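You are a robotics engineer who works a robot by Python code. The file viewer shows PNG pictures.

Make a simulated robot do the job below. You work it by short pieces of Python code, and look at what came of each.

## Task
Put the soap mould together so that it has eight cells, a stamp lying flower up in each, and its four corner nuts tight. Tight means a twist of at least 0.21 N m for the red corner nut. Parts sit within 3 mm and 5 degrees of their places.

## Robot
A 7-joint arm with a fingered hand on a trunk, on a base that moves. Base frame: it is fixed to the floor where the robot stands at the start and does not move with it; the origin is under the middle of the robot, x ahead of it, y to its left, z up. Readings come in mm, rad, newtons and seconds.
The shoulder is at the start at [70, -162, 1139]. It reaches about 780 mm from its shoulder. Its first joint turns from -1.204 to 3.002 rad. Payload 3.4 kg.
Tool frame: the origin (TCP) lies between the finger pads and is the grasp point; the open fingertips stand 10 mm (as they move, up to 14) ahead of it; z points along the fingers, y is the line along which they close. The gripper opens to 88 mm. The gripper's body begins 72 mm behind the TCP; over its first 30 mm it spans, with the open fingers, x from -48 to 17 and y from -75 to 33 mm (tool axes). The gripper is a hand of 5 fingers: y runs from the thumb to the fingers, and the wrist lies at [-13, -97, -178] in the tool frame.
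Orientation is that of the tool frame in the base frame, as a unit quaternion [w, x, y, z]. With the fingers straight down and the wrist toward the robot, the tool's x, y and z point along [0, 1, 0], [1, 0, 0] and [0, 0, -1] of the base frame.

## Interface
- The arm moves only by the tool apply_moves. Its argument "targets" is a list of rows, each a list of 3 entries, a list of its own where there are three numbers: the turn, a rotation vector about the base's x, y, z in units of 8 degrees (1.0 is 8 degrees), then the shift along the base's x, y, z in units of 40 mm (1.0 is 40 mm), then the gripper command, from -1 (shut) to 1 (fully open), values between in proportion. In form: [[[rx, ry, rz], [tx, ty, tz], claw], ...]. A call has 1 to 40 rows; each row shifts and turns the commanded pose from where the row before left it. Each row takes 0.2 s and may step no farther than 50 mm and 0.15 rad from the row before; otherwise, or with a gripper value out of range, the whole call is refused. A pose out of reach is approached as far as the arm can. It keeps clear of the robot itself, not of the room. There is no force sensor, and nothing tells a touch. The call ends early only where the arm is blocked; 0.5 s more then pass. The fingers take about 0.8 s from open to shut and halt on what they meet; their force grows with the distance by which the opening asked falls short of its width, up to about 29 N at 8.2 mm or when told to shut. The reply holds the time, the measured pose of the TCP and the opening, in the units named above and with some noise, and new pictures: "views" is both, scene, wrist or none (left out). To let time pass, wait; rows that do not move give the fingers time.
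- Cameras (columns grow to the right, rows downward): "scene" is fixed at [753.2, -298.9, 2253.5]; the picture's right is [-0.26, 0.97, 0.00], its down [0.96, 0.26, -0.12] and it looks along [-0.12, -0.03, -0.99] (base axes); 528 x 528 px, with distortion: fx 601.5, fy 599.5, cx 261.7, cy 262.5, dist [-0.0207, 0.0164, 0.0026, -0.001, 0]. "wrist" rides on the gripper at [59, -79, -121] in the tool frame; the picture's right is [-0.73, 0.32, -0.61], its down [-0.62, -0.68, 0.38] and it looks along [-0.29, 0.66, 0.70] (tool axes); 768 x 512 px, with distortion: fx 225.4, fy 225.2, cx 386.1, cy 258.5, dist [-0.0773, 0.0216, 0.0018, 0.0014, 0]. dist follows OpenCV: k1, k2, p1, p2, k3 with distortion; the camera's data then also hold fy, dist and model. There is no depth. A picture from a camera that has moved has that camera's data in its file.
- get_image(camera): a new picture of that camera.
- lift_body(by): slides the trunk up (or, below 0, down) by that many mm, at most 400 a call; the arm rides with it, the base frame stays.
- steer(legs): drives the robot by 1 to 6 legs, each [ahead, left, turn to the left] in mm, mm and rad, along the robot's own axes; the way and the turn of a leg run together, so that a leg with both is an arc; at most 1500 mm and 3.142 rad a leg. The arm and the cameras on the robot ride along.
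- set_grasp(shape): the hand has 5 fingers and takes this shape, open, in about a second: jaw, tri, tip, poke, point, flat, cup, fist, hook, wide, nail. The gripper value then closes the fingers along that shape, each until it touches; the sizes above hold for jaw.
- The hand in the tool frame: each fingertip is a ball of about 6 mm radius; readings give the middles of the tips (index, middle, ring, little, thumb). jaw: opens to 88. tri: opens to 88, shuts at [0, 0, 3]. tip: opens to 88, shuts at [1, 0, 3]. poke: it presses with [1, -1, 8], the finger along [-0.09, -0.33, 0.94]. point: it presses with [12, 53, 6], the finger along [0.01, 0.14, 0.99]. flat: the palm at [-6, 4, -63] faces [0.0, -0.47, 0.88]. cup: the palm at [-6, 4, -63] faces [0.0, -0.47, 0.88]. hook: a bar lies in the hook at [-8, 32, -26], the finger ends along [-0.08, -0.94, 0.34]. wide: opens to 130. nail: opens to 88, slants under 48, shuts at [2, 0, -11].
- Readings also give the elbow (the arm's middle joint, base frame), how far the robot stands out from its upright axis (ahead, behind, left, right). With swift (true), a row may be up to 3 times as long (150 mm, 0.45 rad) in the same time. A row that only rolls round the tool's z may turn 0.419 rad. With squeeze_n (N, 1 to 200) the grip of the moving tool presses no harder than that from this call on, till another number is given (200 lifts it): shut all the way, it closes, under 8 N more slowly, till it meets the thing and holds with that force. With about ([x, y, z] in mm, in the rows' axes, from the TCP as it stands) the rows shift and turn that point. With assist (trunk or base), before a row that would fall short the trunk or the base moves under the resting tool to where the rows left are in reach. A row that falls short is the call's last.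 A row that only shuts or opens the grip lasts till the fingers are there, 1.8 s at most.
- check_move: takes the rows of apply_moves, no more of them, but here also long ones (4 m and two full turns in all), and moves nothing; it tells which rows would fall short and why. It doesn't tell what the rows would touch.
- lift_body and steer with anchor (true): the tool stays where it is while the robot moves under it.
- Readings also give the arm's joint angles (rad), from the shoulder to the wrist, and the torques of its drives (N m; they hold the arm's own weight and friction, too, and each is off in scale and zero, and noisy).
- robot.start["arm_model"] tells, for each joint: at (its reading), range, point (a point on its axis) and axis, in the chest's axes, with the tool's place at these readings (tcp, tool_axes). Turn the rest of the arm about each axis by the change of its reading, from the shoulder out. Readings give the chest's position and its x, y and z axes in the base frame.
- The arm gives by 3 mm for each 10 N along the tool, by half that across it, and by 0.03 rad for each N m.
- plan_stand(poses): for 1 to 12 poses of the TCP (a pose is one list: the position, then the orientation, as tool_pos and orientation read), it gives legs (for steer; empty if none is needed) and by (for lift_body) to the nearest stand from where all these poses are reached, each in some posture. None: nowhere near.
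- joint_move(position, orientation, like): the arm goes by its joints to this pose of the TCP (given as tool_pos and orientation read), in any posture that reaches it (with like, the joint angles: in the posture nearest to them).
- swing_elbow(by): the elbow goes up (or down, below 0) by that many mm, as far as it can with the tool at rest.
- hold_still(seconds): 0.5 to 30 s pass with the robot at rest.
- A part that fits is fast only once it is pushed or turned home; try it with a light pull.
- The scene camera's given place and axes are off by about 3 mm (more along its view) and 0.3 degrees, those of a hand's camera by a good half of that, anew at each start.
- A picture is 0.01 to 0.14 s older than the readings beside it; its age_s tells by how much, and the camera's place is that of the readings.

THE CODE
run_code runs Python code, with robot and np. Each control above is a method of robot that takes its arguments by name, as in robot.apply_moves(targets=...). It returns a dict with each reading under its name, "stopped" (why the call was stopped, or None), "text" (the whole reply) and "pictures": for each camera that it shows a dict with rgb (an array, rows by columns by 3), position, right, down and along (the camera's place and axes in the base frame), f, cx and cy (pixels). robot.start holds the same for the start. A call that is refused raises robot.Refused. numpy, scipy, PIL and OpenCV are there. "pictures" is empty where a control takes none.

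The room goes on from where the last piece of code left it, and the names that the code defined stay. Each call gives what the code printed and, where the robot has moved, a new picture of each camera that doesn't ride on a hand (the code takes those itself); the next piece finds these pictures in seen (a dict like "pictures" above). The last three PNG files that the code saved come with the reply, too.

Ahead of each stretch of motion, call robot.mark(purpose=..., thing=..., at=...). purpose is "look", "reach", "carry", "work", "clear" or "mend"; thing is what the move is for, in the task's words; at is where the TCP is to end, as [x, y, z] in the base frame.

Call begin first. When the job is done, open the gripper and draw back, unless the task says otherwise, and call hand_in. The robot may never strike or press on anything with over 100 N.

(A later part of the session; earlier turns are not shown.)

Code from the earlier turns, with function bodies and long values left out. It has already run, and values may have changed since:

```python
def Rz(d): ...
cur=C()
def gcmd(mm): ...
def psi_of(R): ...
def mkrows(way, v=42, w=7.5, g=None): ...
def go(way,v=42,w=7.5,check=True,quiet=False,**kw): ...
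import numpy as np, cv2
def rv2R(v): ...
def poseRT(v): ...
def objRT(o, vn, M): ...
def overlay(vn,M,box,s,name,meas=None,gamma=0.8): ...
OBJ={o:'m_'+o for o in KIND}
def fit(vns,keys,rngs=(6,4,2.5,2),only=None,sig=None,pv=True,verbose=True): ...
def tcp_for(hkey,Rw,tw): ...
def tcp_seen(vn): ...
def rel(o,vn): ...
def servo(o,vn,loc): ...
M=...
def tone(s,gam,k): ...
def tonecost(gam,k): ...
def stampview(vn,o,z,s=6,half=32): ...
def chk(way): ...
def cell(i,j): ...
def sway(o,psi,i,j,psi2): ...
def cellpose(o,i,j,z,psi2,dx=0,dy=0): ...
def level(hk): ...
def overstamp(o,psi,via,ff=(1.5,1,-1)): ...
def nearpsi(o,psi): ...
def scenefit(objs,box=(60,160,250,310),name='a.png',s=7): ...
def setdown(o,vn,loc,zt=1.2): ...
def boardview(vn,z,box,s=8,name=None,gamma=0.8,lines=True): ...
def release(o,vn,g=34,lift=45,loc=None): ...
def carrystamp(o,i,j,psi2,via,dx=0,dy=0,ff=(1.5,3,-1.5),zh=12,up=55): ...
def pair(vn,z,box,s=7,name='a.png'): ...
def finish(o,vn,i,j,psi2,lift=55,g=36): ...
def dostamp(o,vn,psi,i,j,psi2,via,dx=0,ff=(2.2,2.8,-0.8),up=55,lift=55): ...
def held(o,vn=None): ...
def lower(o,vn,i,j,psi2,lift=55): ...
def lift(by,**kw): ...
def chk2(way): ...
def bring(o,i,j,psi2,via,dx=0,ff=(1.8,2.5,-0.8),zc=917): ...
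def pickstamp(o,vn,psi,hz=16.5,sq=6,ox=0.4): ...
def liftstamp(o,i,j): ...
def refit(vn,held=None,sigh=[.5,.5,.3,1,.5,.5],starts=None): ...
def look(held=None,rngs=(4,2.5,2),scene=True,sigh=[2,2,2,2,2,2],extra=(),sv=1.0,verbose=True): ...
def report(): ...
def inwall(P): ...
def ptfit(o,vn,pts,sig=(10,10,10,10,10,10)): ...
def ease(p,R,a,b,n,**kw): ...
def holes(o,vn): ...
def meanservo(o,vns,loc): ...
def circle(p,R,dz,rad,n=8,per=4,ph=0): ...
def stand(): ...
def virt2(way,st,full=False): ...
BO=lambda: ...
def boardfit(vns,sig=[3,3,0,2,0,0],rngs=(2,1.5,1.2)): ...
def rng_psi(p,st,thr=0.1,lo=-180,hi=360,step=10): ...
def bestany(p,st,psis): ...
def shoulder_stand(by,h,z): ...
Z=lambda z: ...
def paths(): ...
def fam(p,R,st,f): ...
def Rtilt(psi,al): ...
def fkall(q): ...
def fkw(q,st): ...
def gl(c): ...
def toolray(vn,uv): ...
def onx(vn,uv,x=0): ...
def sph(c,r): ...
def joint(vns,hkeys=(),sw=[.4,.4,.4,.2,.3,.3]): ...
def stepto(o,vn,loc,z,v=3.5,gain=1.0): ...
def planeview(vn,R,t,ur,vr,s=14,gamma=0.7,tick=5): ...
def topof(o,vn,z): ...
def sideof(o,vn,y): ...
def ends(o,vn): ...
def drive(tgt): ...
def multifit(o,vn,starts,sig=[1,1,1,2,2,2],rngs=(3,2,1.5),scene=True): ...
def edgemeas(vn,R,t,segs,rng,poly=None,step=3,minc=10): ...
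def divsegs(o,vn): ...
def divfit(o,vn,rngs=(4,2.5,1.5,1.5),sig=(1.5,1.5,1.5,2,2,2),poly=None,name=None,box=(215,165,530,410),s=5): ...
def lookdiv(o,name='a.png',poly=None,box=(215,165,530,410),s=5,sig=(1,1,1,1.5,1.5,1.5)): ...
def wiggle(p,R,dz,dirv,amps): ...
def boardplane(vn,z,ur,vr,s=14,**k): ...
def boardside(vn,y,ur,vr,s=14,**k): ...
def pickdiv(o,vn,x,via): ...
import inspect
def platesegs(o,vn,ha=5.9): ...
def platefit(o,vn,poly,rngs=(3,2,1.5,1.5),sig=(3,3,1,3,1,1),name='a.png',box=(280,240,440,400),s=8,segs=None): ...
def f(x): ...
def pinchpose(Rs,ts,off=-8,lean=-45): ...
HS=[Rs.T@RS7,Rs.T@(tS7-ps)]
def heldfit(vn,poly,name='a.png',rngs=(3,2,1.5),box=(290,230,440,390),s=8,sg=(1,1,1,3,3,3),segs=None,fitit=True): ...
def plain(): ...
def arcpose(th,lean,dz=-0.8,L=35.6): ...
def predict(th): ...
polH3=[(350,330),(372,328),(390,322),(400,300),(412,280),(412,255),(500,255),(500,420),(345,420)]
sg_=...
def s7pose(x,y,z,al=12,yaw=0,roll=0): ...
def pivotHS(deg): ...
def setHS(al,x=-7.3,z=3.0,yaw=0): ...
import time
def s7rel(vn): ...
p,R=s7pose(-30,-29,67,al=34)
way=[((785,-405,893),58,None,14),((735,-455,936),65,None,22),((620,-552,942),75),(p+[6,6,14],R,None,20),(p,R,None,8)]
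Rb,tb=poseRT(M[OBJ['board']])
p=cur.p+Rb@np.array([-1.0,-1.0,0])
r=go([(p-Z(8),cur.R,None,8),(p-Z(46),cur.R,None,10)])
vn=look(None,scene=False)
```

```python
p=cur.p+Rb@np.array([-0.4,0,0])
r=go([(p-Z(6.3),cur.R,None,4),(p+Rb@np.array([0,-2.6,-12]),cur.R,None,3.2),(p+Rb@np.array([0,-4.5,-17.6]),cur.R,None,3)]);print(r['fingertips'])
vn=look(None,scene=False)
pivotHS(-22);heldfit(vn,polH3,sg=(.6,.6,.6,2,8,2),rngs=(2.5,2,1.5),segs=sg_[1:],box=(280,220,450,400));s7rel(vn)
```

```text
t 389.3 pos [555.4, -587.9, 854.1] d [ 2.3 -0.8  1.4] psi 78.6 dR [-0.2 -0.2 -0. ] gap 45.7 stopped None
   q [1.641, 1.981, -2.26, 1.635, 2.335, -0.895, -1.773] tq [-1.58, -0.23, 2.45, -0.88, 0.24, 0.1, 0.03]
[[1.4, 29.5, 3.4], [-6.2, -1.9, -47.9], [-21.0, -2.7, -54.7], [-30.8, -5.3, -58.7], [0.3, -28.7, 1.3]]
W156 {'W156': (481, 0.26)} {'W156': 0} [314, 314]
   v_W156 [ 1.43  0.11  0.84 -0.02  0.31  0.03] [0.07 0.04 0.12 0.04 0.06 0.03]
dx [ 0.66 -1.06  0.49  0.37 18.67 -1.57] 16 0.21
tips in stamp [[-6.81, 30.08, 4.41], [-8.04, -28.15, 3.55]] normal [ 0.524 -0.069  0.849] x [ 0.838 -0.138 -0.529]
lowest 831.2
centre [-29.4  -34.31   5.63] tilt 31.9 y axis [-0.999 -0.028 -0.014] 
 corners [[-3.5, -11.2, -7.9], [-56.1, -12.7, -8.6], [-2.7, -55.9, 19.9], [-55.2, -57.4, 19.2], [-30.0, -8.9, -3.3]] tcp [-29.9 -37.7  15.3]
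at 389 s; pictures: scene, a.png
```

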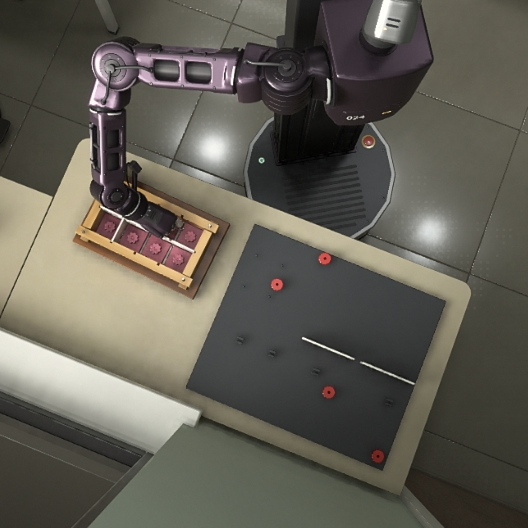

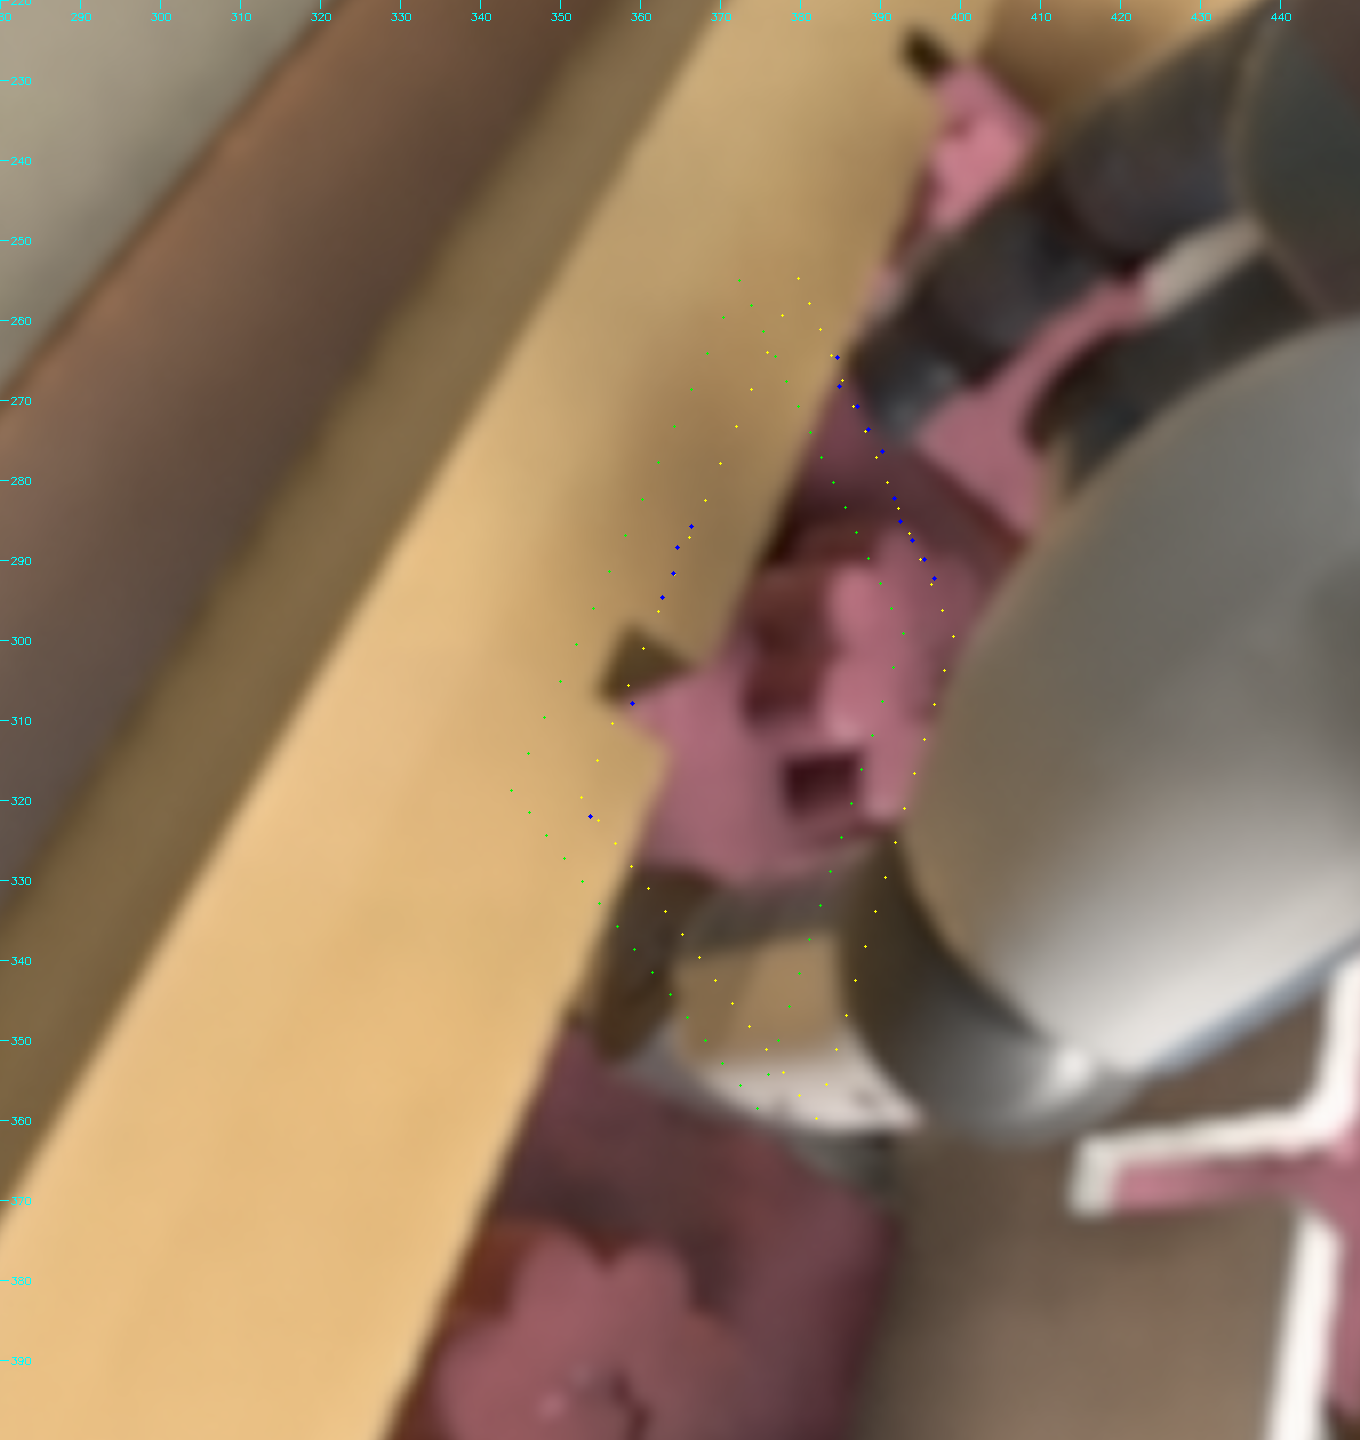

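```python
robot.mark(purpose='clear',thing='stamp',at=[float(v) for v in cur.p+Z(65)])
ease(cur.p+Z(2.0),cur.R,44,58,5)
r=go([(cur.p+Z(8),cur.R,None,8),(cur.p+Z(66),cur.R,None,20)])
M['b_S7']=np.array([-30.2,-30.5,0.7,0,0,0.]);OBJ['S7']='b_S7'
vn=look(None,extra=[('S7',[2,2,0,2,0,0])],scene=False)
overlay(vn,M,(260,220,460,420),7,'a.png',1)
```

```text
t 392.5 pos [556.1, -585.5, 856.6] d [3.  1.6 1.9] psi 78.6 dR [-0.2  0.1 -0. ] gap 58.2 stopped None
   q [1.635, 1.979, -2.251, 1.641, 2.334, -0.901, -1.763] tq [-3.48, 1.14, 2.48, -3.11, -0.83, 0.35, -0.1]
t 393.8 pos [556.0, -588.9, 919.6] d [ 2.9 -1.8 -1.1] psi 78.6 dR [-0.3  0.  -0. ] gap 58.2 stopped None
   q [1.518, 2.075, -1.95, 1.758, 2.258, -1.038, -1.599] tq [-2.1, 0.88, 4.55, -0.68, 0.55, 0.03, 0.05]
W157 {'W157': (537, 0.23)} {'W157': 0} [385, 384]
   v_W157 [ 0.26  0.32 -0.21 -0.09  0.22 -0.02] [0.1  0.09 0.17 0.06 0.07 0.03]
   b_S7 [-30.62 -31.66   0.7    0.1    0.     0.  ] [0.56 0.47 0.   1.52 0.   0.  ]
at 394 s; pictures: scene, a.png
```

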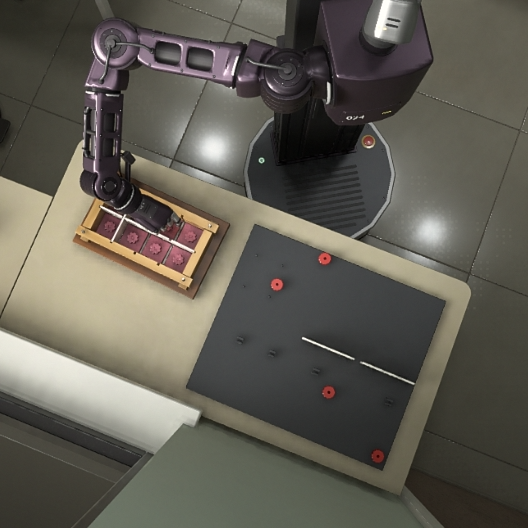

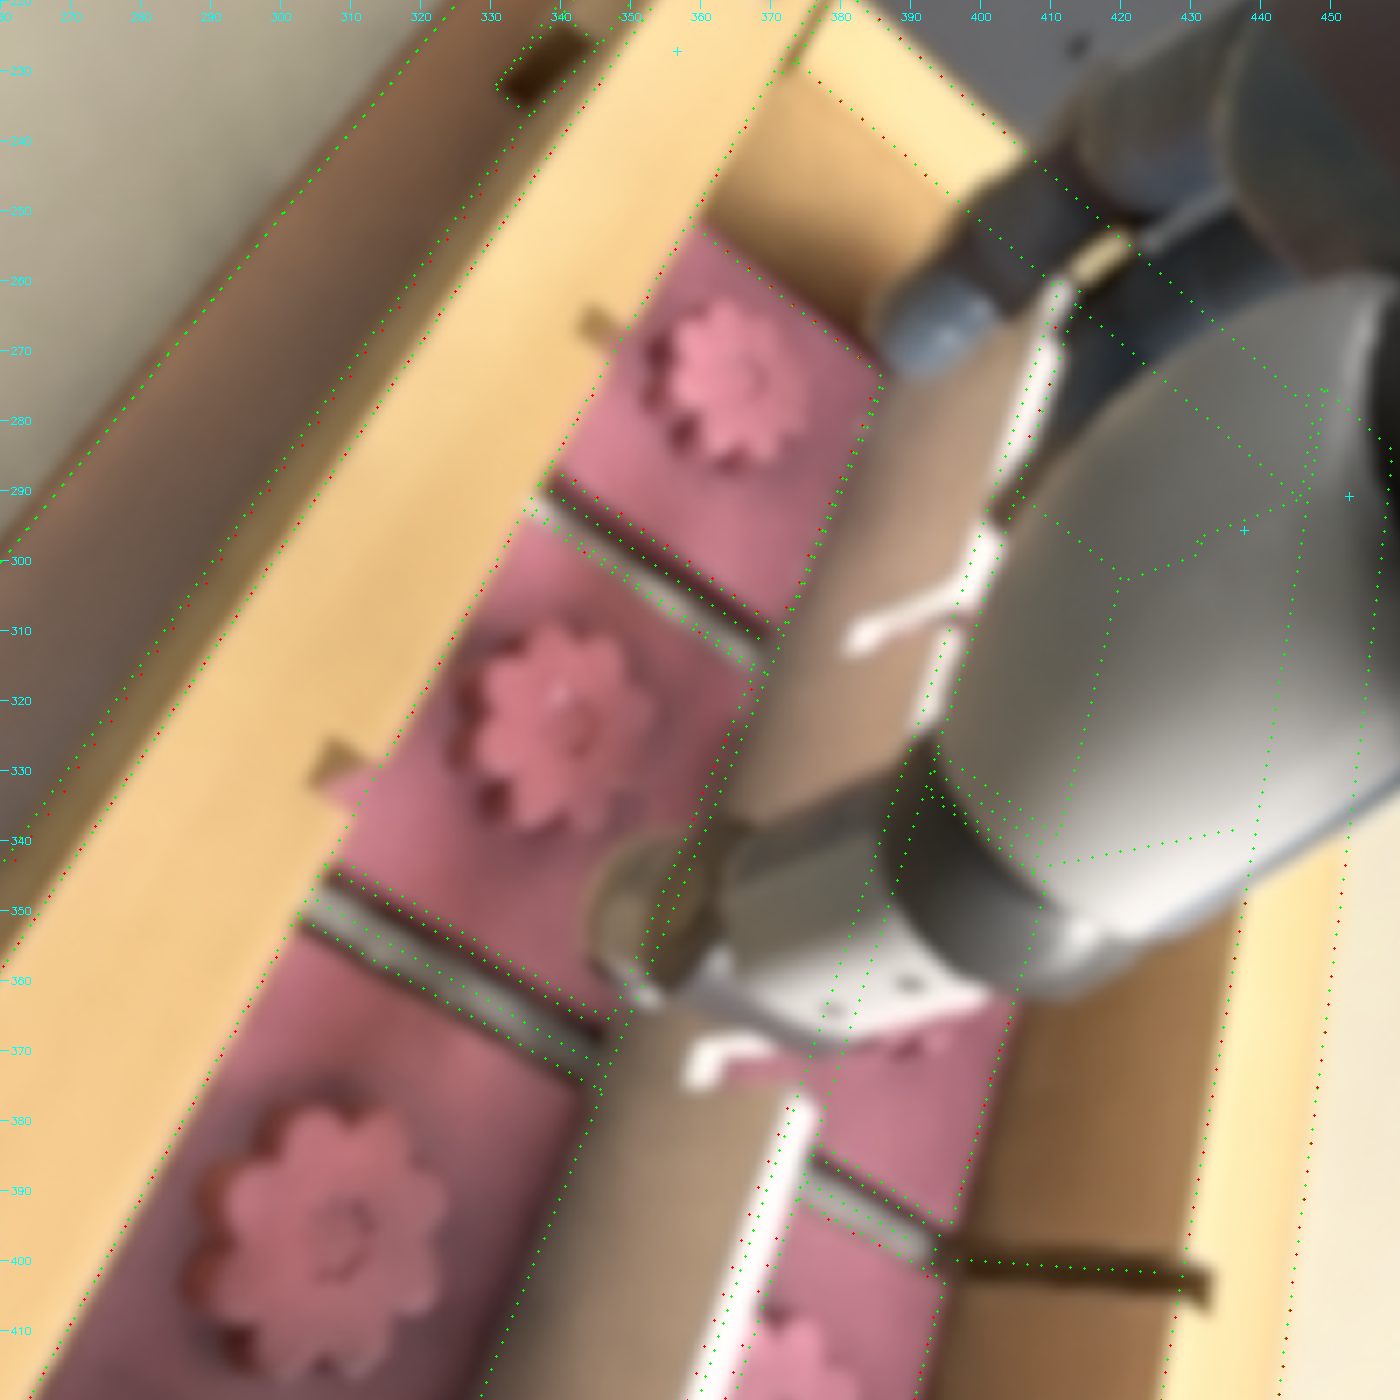

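```python
ks=['b_S%d'%i for i in range(1,9)]
fit([vn],ks,rngs=(2.5,2,1.5),sig={k:[1,1,0,1,0,0] for k in ks},pv=False)
print(M['m_D2'],M['m_D3'])
def divpick(o):
    k='h_'+o;M[k]=np.array([-0.8,-28,-32,-90.5,0,0.])
    return tcp_for(k,*poseRT(M['m_'+o]+[0,0,M['D_zm'][0],0,0,0]))
pP,RP=divpick('D2');print(pP,psi_of(RP),fam(pP,RP,stand(),'R'))
p3,R3=divpick('D3');print(p3,psi_of(R3),fam(p3,R3,stand(),'R'))
way=[((610,-500,960),60,gcmd(60)),((715,-260,945),8,gcmd(30)),(pP+[-3,-10,46],RP,gcmd(24)),(pP+[-1,1,32],RP,None,14)]
rows=mkrows(way,42)[0];print(len(rows),robot.check_move(targets=rows)['text'][:200])
```

```text
{'W157': (519, 0.17)}
   b_S1 [90.29 29.71  0.79 90.24  0.    0.  ] [1.   0.46 0.   0.96 0.   0.  ]
   b_S2 [-91.63 -30.72   0.89  90.37   0.     0.  ] [0.24 0.3  0.   0.67 0.   0.  ]
   b_S3 [ 31.57 -28.88   0.83  90.1    0.     0.  ] [0.17 1.   0.   0.63 0.   0.  ]
   b_S4 [-90.21  30.62   0.67  90.58   0.     0.  ] [1. 1. 0. 1. 0. 0.]
   b_S5 [ 91.12 -28.85   0.95  90.91   0.     0.  ] [1. 1. 0. 1. 0. 0.]
   b_S6 [30.04 30.36  0.71 89.74  0.    0.  ] [0.2 0.2 0.  0.6 0.  0. ]
   b_S7 [-30.65 -31.71   0.7    0.07   0.     0.  ] [0.49 0.39 0.   0.91 0.   0.  ]
   b_S8 [-30.37  29.93   0.8   -1.84   0.     0.  ] [1.   0.36 0.   0.92 0.   0.  ]
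    W157 {'S1': 3, 'S2': 25, 'S3': 14, 'S6': 26, 'S8': 7, 'S7': 7}
[ 742.05149062 -156.03969133    0.          -97.2816802     0.            0.        ] [760.49247516 -11.97381138   0.         -97.21967264   0.           0.        ]
[ 746.15231446 -128.33006767  860.32362909] -6.781680203955716 (np.float64(0.3107068295850879), array([ 1.56856195,  0.37765444, -2.21608625,  1.46862521,  0.90749539, -1.10301317,  2.03282944]))
[764.56330824  15.74023412 860.32362909] -6.7196726391965615 (np.float64(0.2754776288683907), array([ 1.27043386, -0.12595237, -1.69685215,  0.51730059,  0.81625055, -1.13045401,  1.48991894]))
16 every row is in reach
fingertips at the last pose, as now bent (base frame): [[782.0, -133.0, 889.0], [744.0, -135.0, 932.0], [739.0, -149.0, 939.0], [737.0, -158.0, 944.0], [712.0, -124.0, 889.0]]
at 394 s; pictures: scene
```

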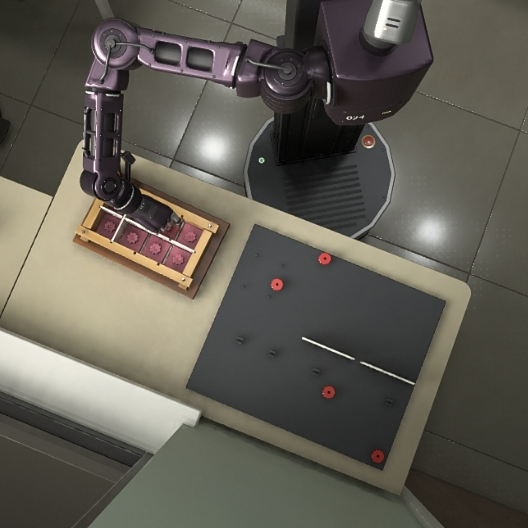

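```python
robot.mark(purpose='reach',thing='short divider',at=[float(v) for v in pP])
r=robot.set_grasp(shape='tri');cur.r=r;cur.g=1.0
r=go(way,v=42,squeeze_n=15)
vn=look(None,extra=[('D2',[2,2,0,1.5,0,0])],scene=False)
ps,Rs=tcp_seen(vn);print(ps,cur.p,(divpick('D2')[1].T@(divpick('D2')[0]-ps)).round(1))
overlay(vn,M,(230,200,470,420),6,'a.png',1)
```

```text
t 399.2 pos [748.0, -129.6, 892.0] d [ 2.8 -2.3 -0.3] psi -6.8 dR [ 0.2 -0.  -0. ] gap 25.4 stopped None
   q [1.524, 0.471, -1.995, 1.541, 0.855, -1.262, 1.911] tq [13.46, 0.94, 4.26, -0.86, -0.36, -0.03, 0.02]
W158 {'W158': (185, 0.13)} {'W158': 0} [166]
   v_W158 [-0.61 -0.55 -0.18 -0.09  0.07  0.07] [0.22 0.31 0.33 0.08 0.1  0.07]
   m_D2 [ 742.24 -155.74    0.    -97.3     0.      0.  ] [0.32 1.86 0.   0.18 0.   0.  ]
[ 747.68243628 -128.90721268  892.87993303] [ 745.15231446 -127.33006767  892.32362909] [ 0.7 -1.4 32.6]
at 399 s; pictures: scene, a.png
```

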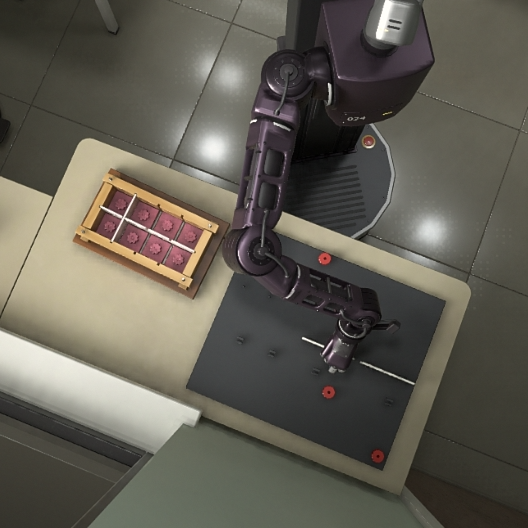

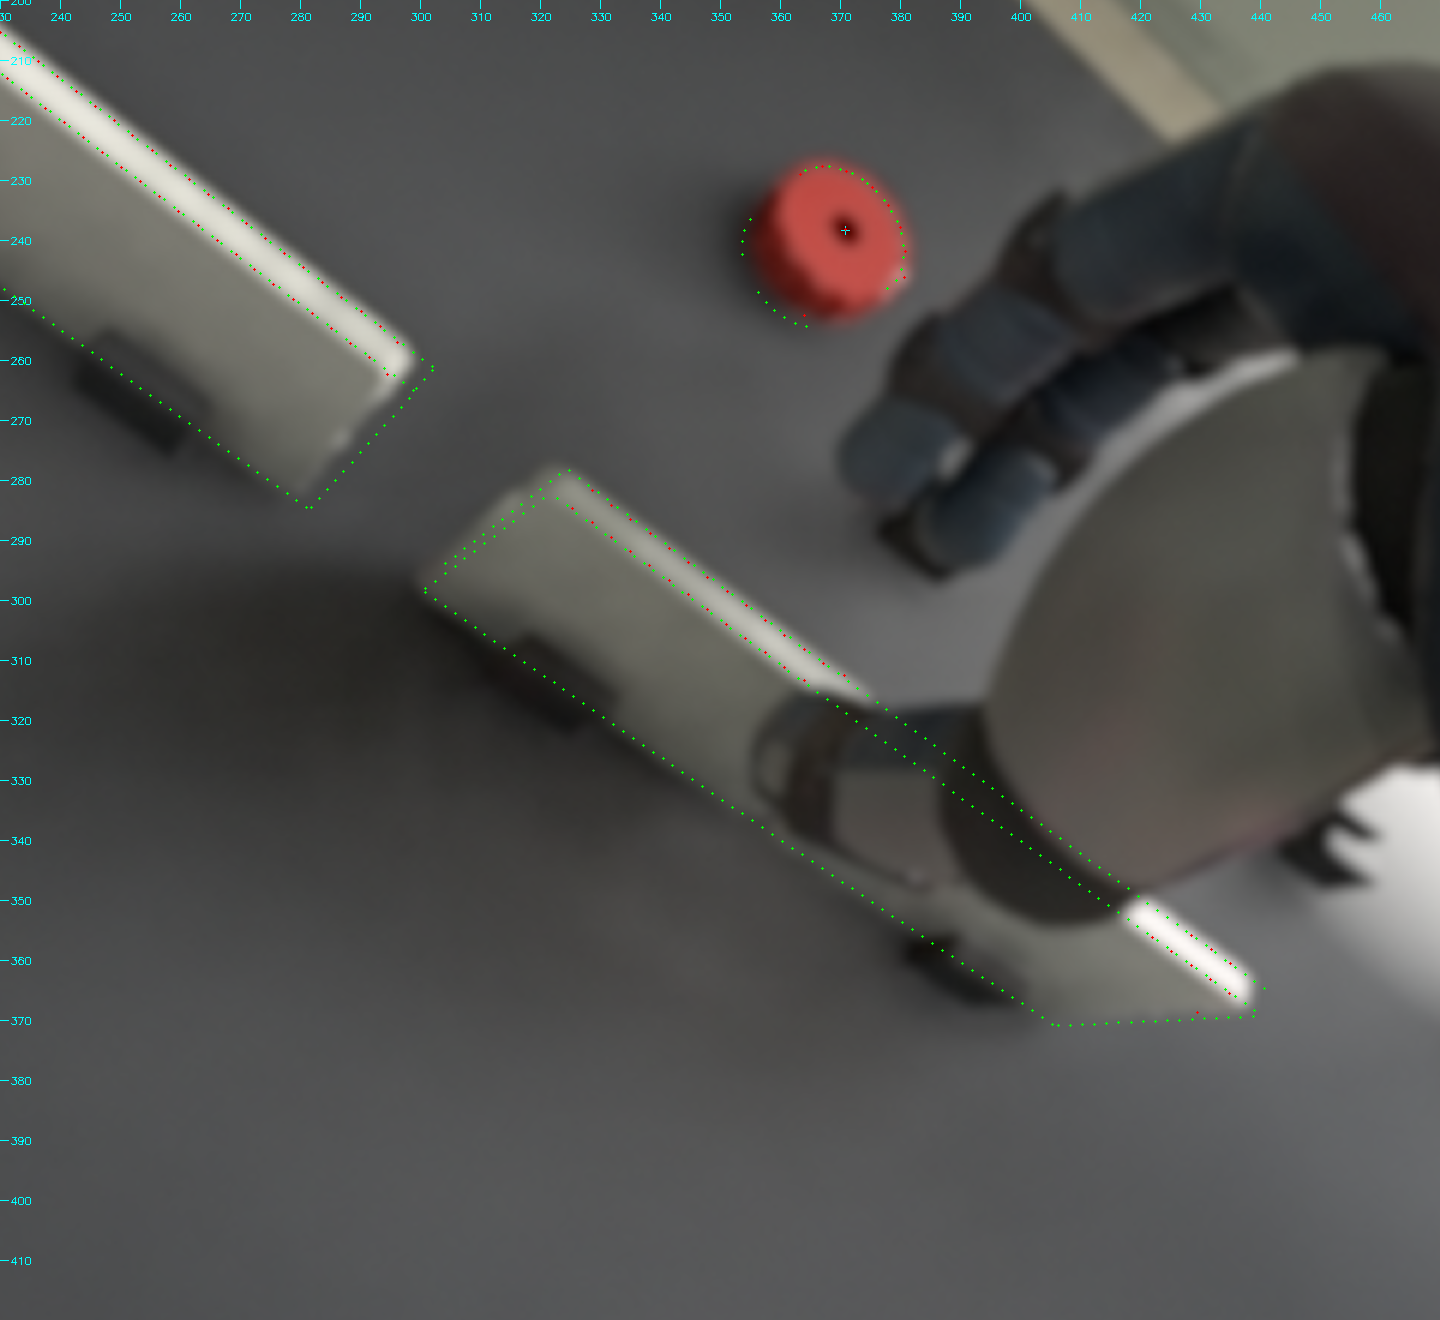

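```python
src=inspect.getsource(pickdiv).replace('-1.5,1.5)','-2.2,2.2)').replace('p=p+[0,1,-0.5]','p=p+[-1.8,1,-0.5]');exec(src)
vn=pickdiv('D2',vn,-0.4,[((725,-250,955),10),((625,-520,962),58)])
```

```text
t 400.2 pos [747.6, -127.7, 859.4] d [ 3.5 -1.2 -0.4] psi -6.8 dR [ 0.  0. -0.] gap 15.9 stopped None
   q [1.449, 0.443, -2.002, 1.478, 0.801, -1.223, 1.932] tq [13.49, 1.2, 4.09, -0.69, -0.41, -0.1, 0.06]
t 401.4 pos [747.9, -127.8, 859.3] d [ 3.8 -1.3 -0.5] psi -6.8 dR [ 0.  0. -0.] gap 0.0 stopped None
   q [1.449, 0.445, -2.002, 1.478, 0.801, -1.223, 1.932] tq [12.9, 0.22, 4.0, -0.56, -0.4, -0.1, 0.06]
[[8.4, 4.8, 3.7], [-7.6, 5.6, 3.1], [-20.6, -5.9, -47.5], [-30.3, -7.2, -52.5], [-0.1, -6.2, 1.2]]
t 403.9 pos [725.7, -251.4, 954.3] d [ 0.7 -1.4 -0.7] psi 10.1 dR [ 0.  -0.2  0.1] gap 0.0 stopped None
   q [1.737, 0.981, -2.093, 2.018, 0.777, -1.101, 1.6] tq [9.26, -0.03, 4.52, -1.04, -0.27, 0.19, -0.02]
W159 {'W159': (176, 0.13)} {'W159': 37} [145]
   h_D2_159 [ -1.   -25.71 -32.55 -89.09  -2.39   1.24] [0.63 1.63 1.24 0.83 0.64 1.16]
   v_W159 [-1.01  0.52 -0.6  -0.06  0.11 -0.02] [0.24 0.29 0.2  0.06 0.1  0.04]
   rel [-368.55   77.02   82.68   21.42   -2.37    1.29]
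   h_D2_159 [ -0.23 -27.6  -34.13 -88.98  -2.81   1.47] 74 res 0.08 [(14, 0.01), (11, -0.04), (17, -0.04), (10, 0.47), (11, 0.0), (11, 0.02)]
   rel [-367.05   78.4    81.1    21.52   -2.8     1.52]
t 408.3 pos [559.0, -621.6, 931.9] d [ 1.9 -1.8 -0.8] psi 78.4 dR [-0.2 -0.1 -0.1] gap 0.0 stopped None
   q [1.676, 2.117, -1.963, 1.63, 2.227, -1.208, -1.649] tq [-2.84, -1.35, 4.84, -0.28, 0.54, 0.13, 0.07]
W160 [ 0.22 -0.3   0.52  0.09  0.17  0.03] [  0.51 -26.57 -34.48 -85.13  -4.04   2.36] 
   rel [ 0.54 -1.34 59.77 93.78 -1.35  0.68]
  end [  4.68 -64.18  60.52]
  end [-3.6  61.51 59.03]
   h_D2_160 [  0.74 -27.88 -34.75 -84.37  -4.06   3.58] 62 res 0.14 [(14, 0.07), (9, -0.24), (4, -0.03), (11, 0.22), (12, -0.03), (12, 0.04)]
   rel [ 0.33 -0.02 59.55 94.56 -1.4   1.87]
  end [  5.3  -62.77  61.6 ]
  end [-4.65 62.74 57.5 ]
  mean [ 0.43 -0.68 59.66 94.17 -1.37  1.27] [[8.0, 3.9, 3.3], [-8.7, 5.6, 2.8], [-1.2, -6.1, 1.9]]
at 408 s; pictures: scene, b.png, a.png
```

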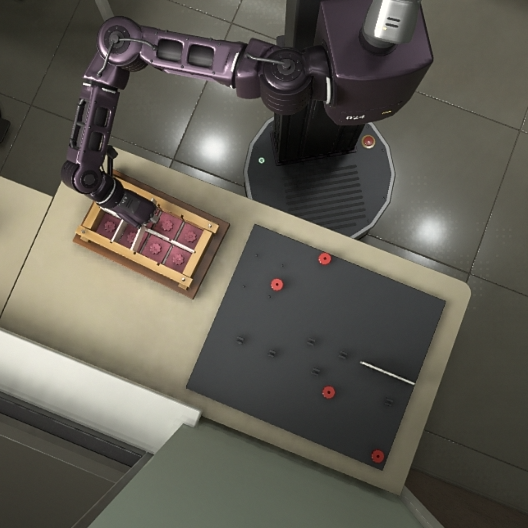

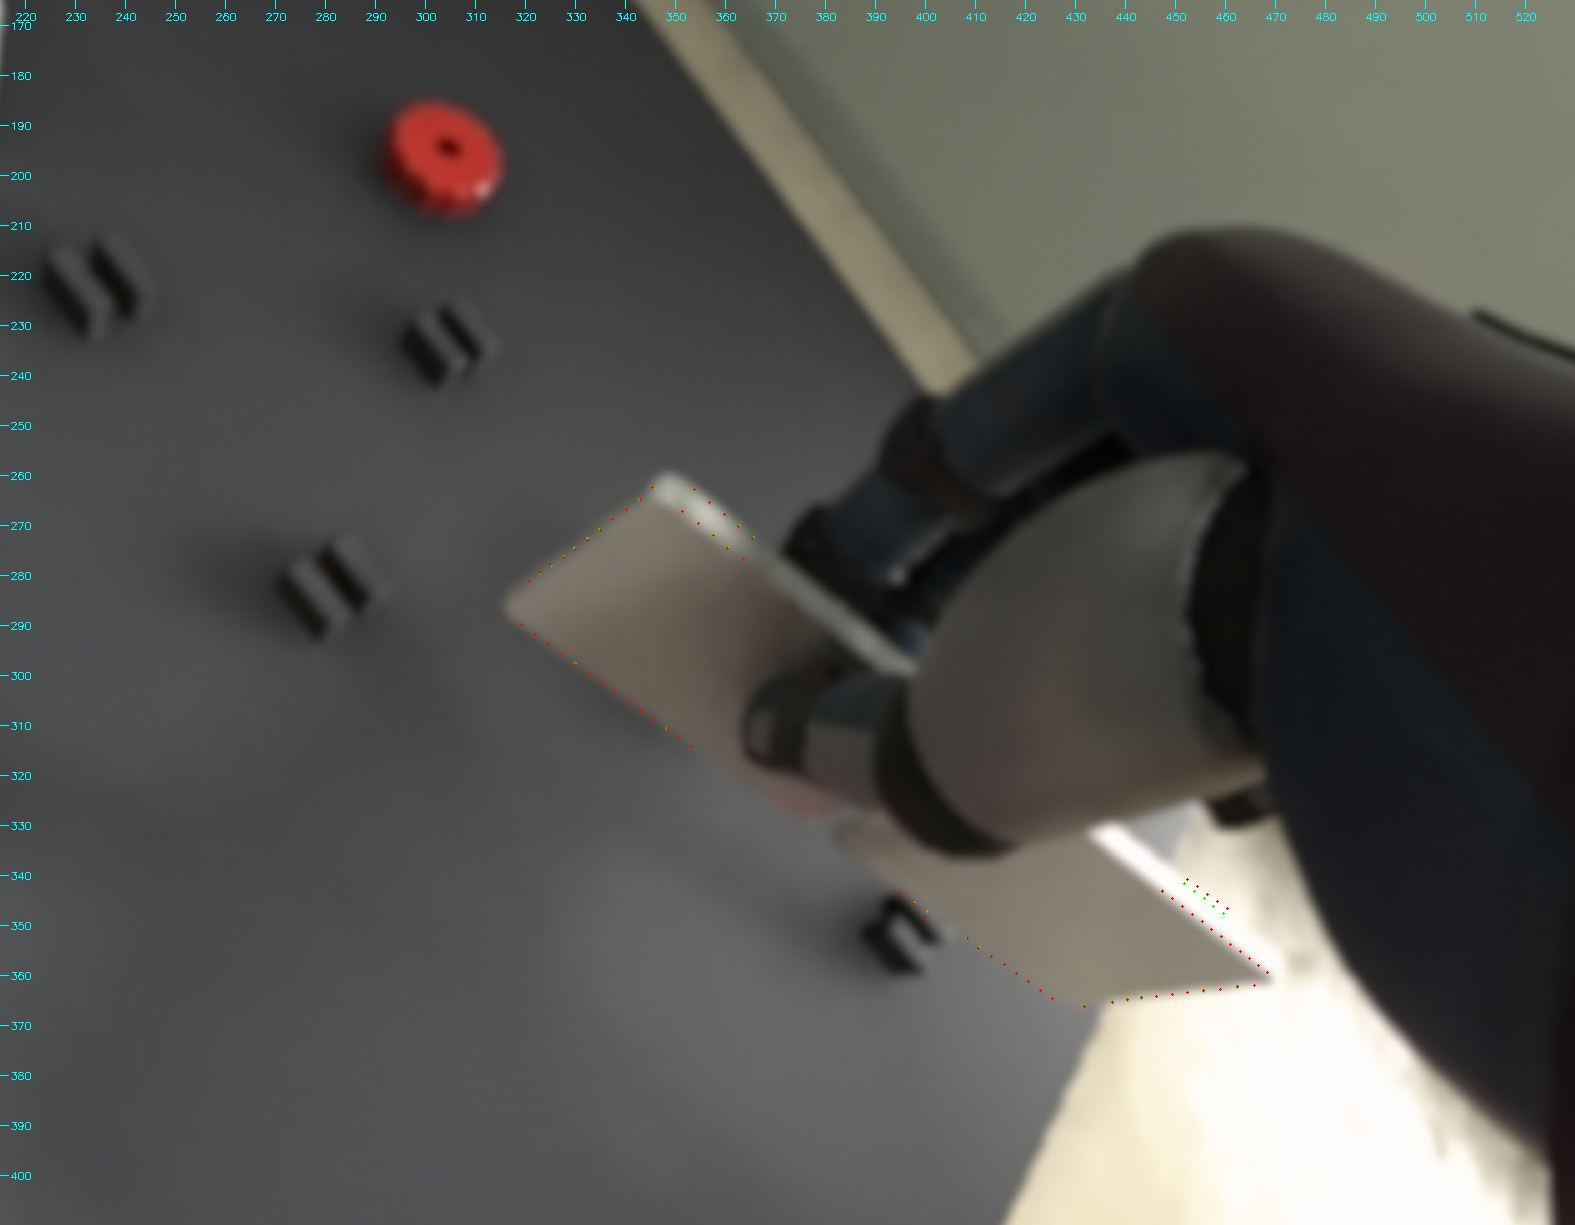

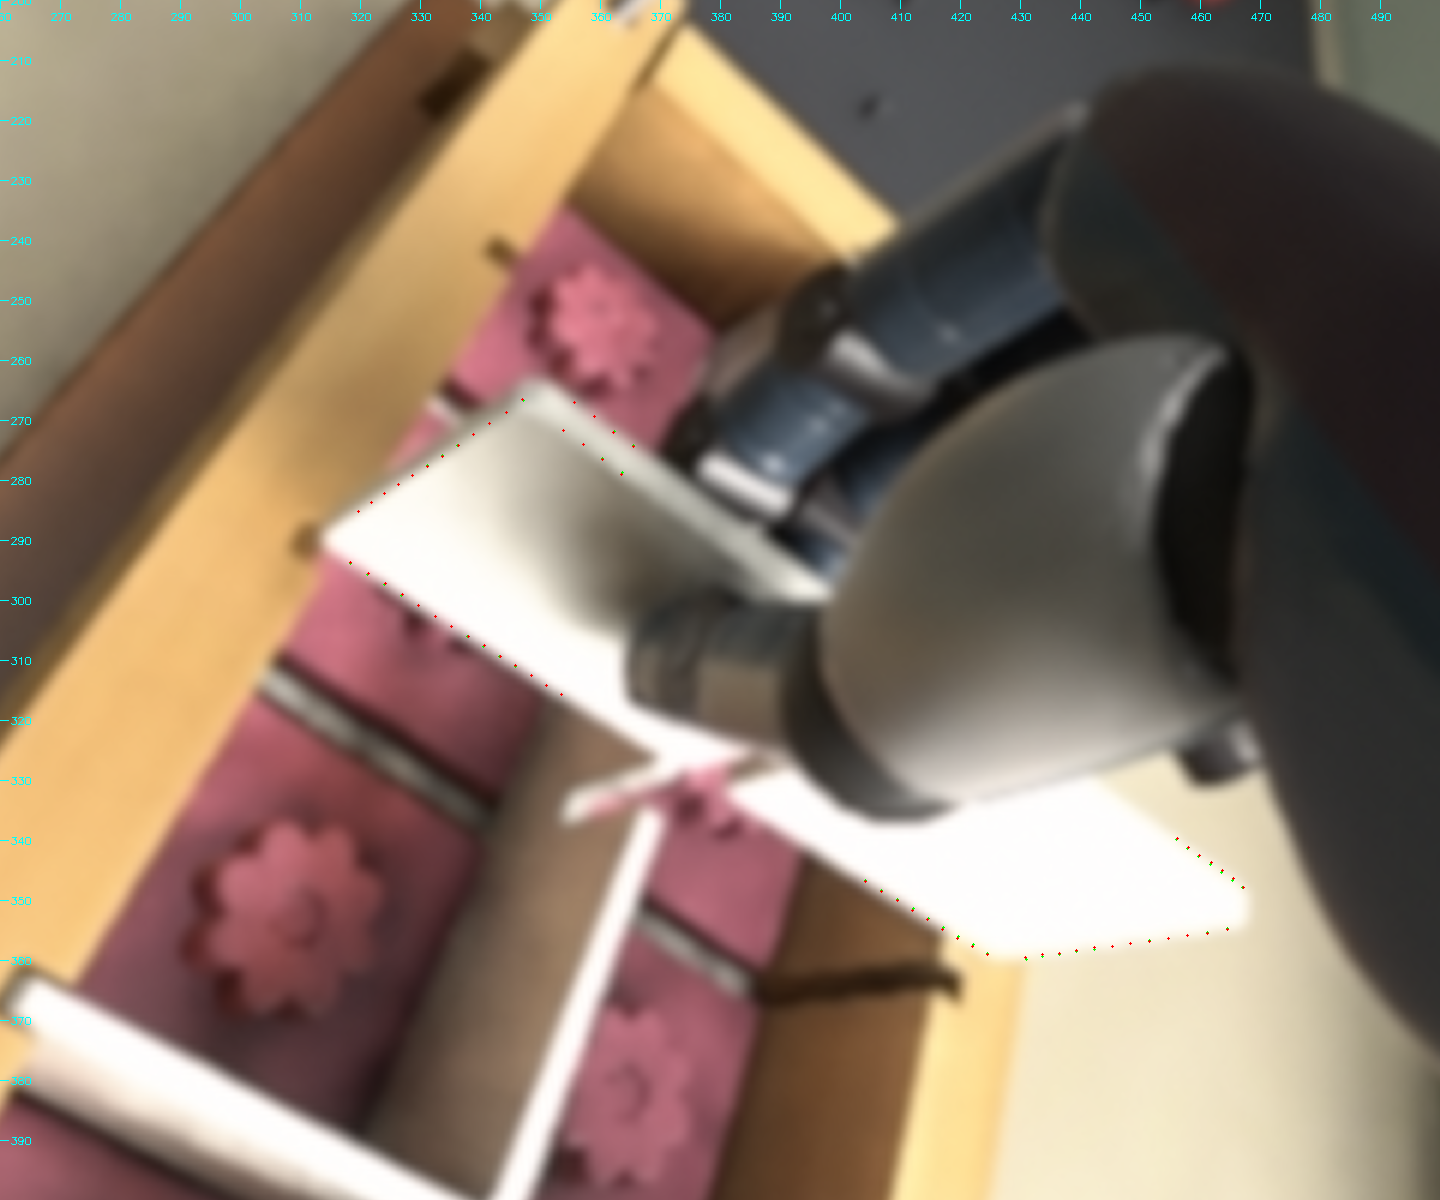

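```python
divfit('D2',vn,sig=(1.5,1.5,1.5,3,2,2))
p,R=servo('D2',vn,[-0.4,0.4,50.5,89.8,0,0]);print(p-cur.p,psi_of(R))
r=go([(p+Z(4),R,None,5),(p,R,None,5)],w=3)
vn=lookdiv('D2',box=(260,200,500,400),s=6)
```

```text
h_D2_160 [  0.75 -27.89 -34.77 -84.38  -4.07   3.57] 62 res 0.14 [(14, 0.07), (9, -0.24), (4, -0.04), (11, 0.22), (12, -0.03), (12, 0.04)]
   rel [ 0.32 -0.01 59.53 94.55 -1.4   1.86]
[-0.31150786  2.38761977 -9.98346885] 73.91438310948635
t 409.4 pos [560.2, -617.9, 921.3] d [ 3.4 -0.5 -1.4] psi 74.0 dR [0.3 0.  0.1] gap 0.0 stopped None
   q [1.707, 2.154, -2.014, 1.651, 2.241, -1.122, -1.642] tq [-2.24, -1.28, 4.44, -0.47, 0.55, 0.13, -0.02]
W161 [ 0.63 -0.33  0.31  0.03  0.18  0.03] [  0.96 -27.68 -34.84 -84.14  -3.91   3.46] 
   rel [-2.13  1.92 50.58 90.21  0.46 -0.03]
  end [ -1.9  -61.06  50.55]
  end [-2.36 64.91 50.6 ]
   h_D2_161 [  1.03 -28.   -35.1  -84.05  -4.15   3.66] 61 res 0.12 [(14, 0.04), (9, -0.2), (4, -0.06), (10, 0.16), (12, -0.01), (12, 0.04)]
   rel [-2.18  2.26 50.34 90.3   0.21  0.18]
  end [ -1.85 -60.72  50.54]
  end [-2.51 65.24 50.15]
  mean [-2.15  2.09 50.46 90.25  0.34  0.08] [[8.0, 3.9, 3.3], [-8.7, 5.6, 2.8], [-1.2, -6.1, 1.9]]
at 409 s; pictures: scene, a.png
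```

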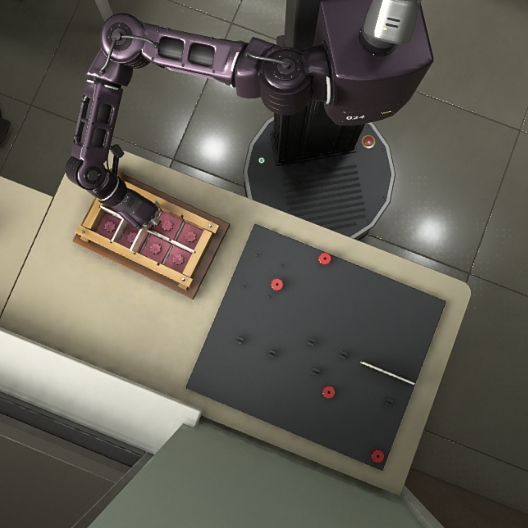

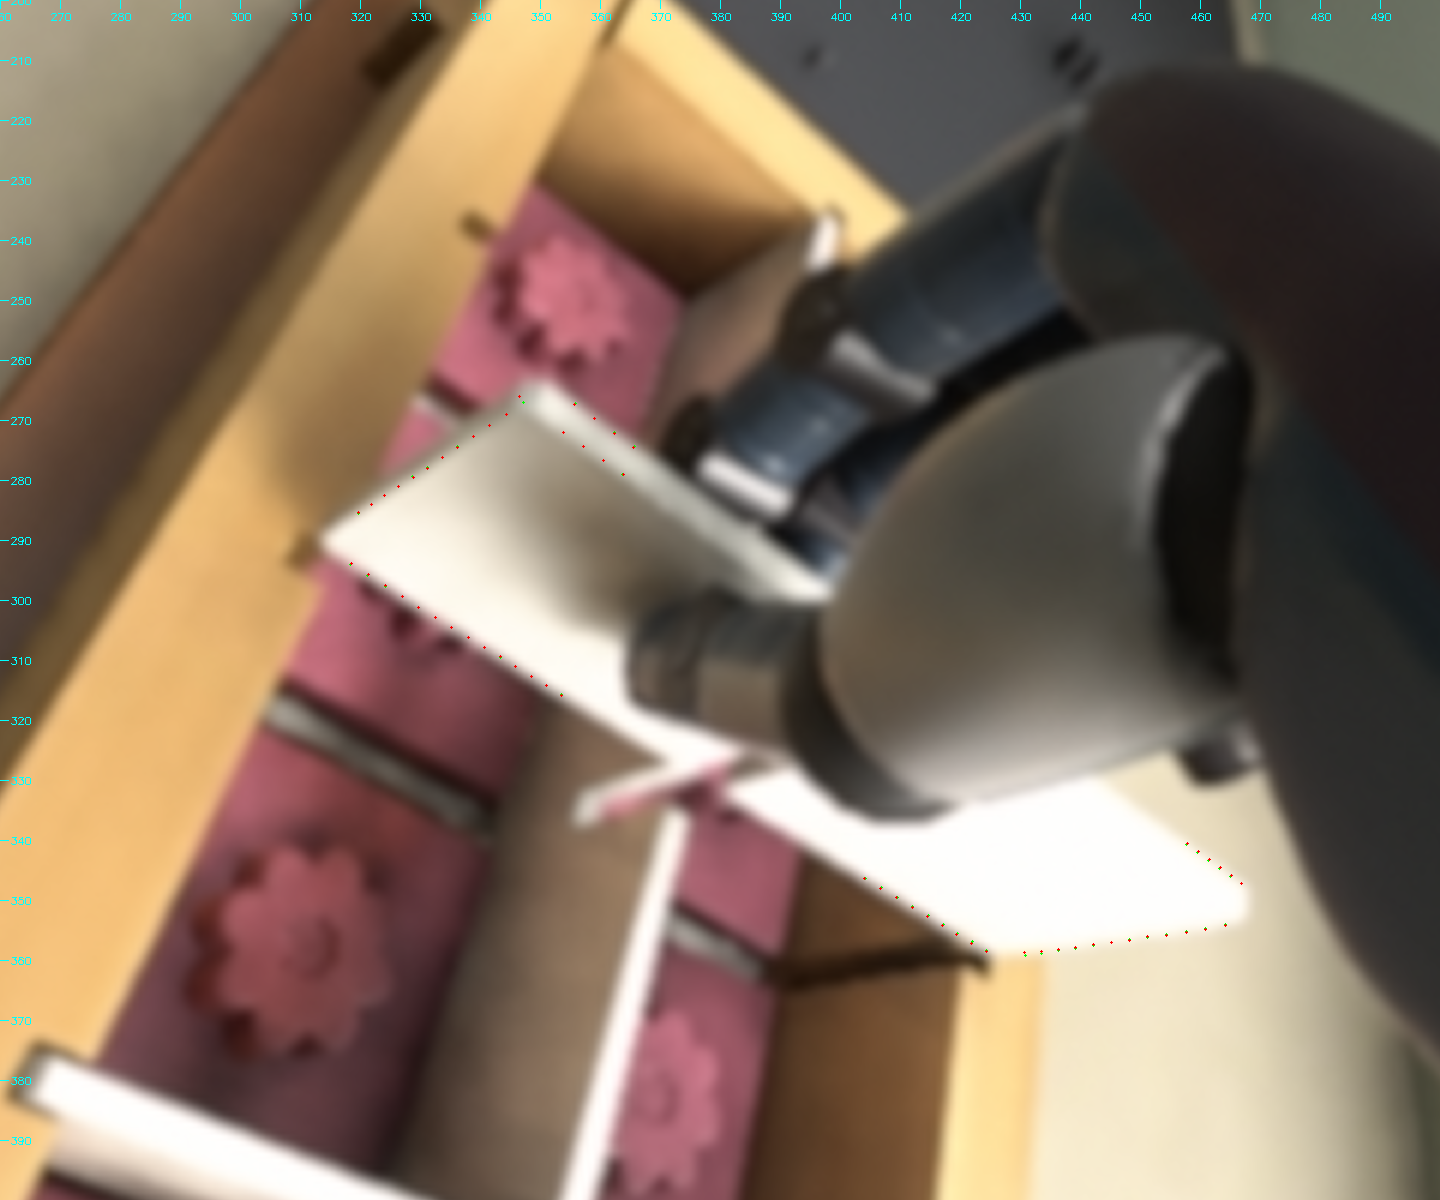

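```python
p,R=servo('D2',vn,[-0.5,0.5,49.3,89.9,0.1,0]);print(p-cur.p,psi_of(R))
r=go([(p,R,None,5)],w=3)
vn=lookdiv('D2',box=(260,200,500,400),s=6)
e=rel('D2',vn)
if abs(e[0]+0.6)<0.9 and abs(e[1]-0.4)<1.3 and abs(e[3]-89.9)<0.5:
    p=cur.p+Rb@np.array([(-0.5-e[0])*.7,(0.4-e[1])*.7,0])
    r=go(wiggle(p,cur.R,7,Rb[:,0],[0,.3,-.3,0]))
    vn=lookdiv('D2',box=(260,200,500,400),s=6)
```

```text
[-1.85351805 -1.01216228 -1.19622298] 73.56897118625594
t 409.9 pos [556.5, -619.2, 922.0] d [ 1.5 -0.8  0.5] psi 73.5 dR [ 0.1 -0.1 -0. ] gap 0.0 stopped None
   q [1.702, 2.166, -2.014, 1.663, 2.232, -1.11, -1.637] tq [-3.39, -0.92, 4.88, -0.07, 0.55, 0.16, 0.06]
W162 [0.8  0.11 0.52 0.06 0.15 0.04] [  1.94 -27.72 -34.56 -81.74  -3.81   2.39] 
   rel [-0.92 -0.35 49.14 92.1   0.03 -1.48]
  end [  1.39 -63.28  47.51]
  end [-3.23 62.57 50.76]
   h_D2_162 [  3.1  -27.03 -36.34 -79.5   -3.78   5.51] 49 res 0.1 [(13, 0.04), (4, -0.18), (3, -0.02), (5, -0.01), (12, 0.01), (12, 0.02)]
   rel [-2.25 -0.8  47.42 94.44 -0.1   1.49]
  end [  2.62 -63.58  49.06]
  end [-7.13 61.97 45.78]
  mean [-1.59 -0.58 48.28 93.27 -0.03  0.01] [[9.3, 2.2, 3.6], [-8.7, 5.6, 2.8], [-1.0, -7.2, 2.3]]
at 410 s; pictures: scene, a.png
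```

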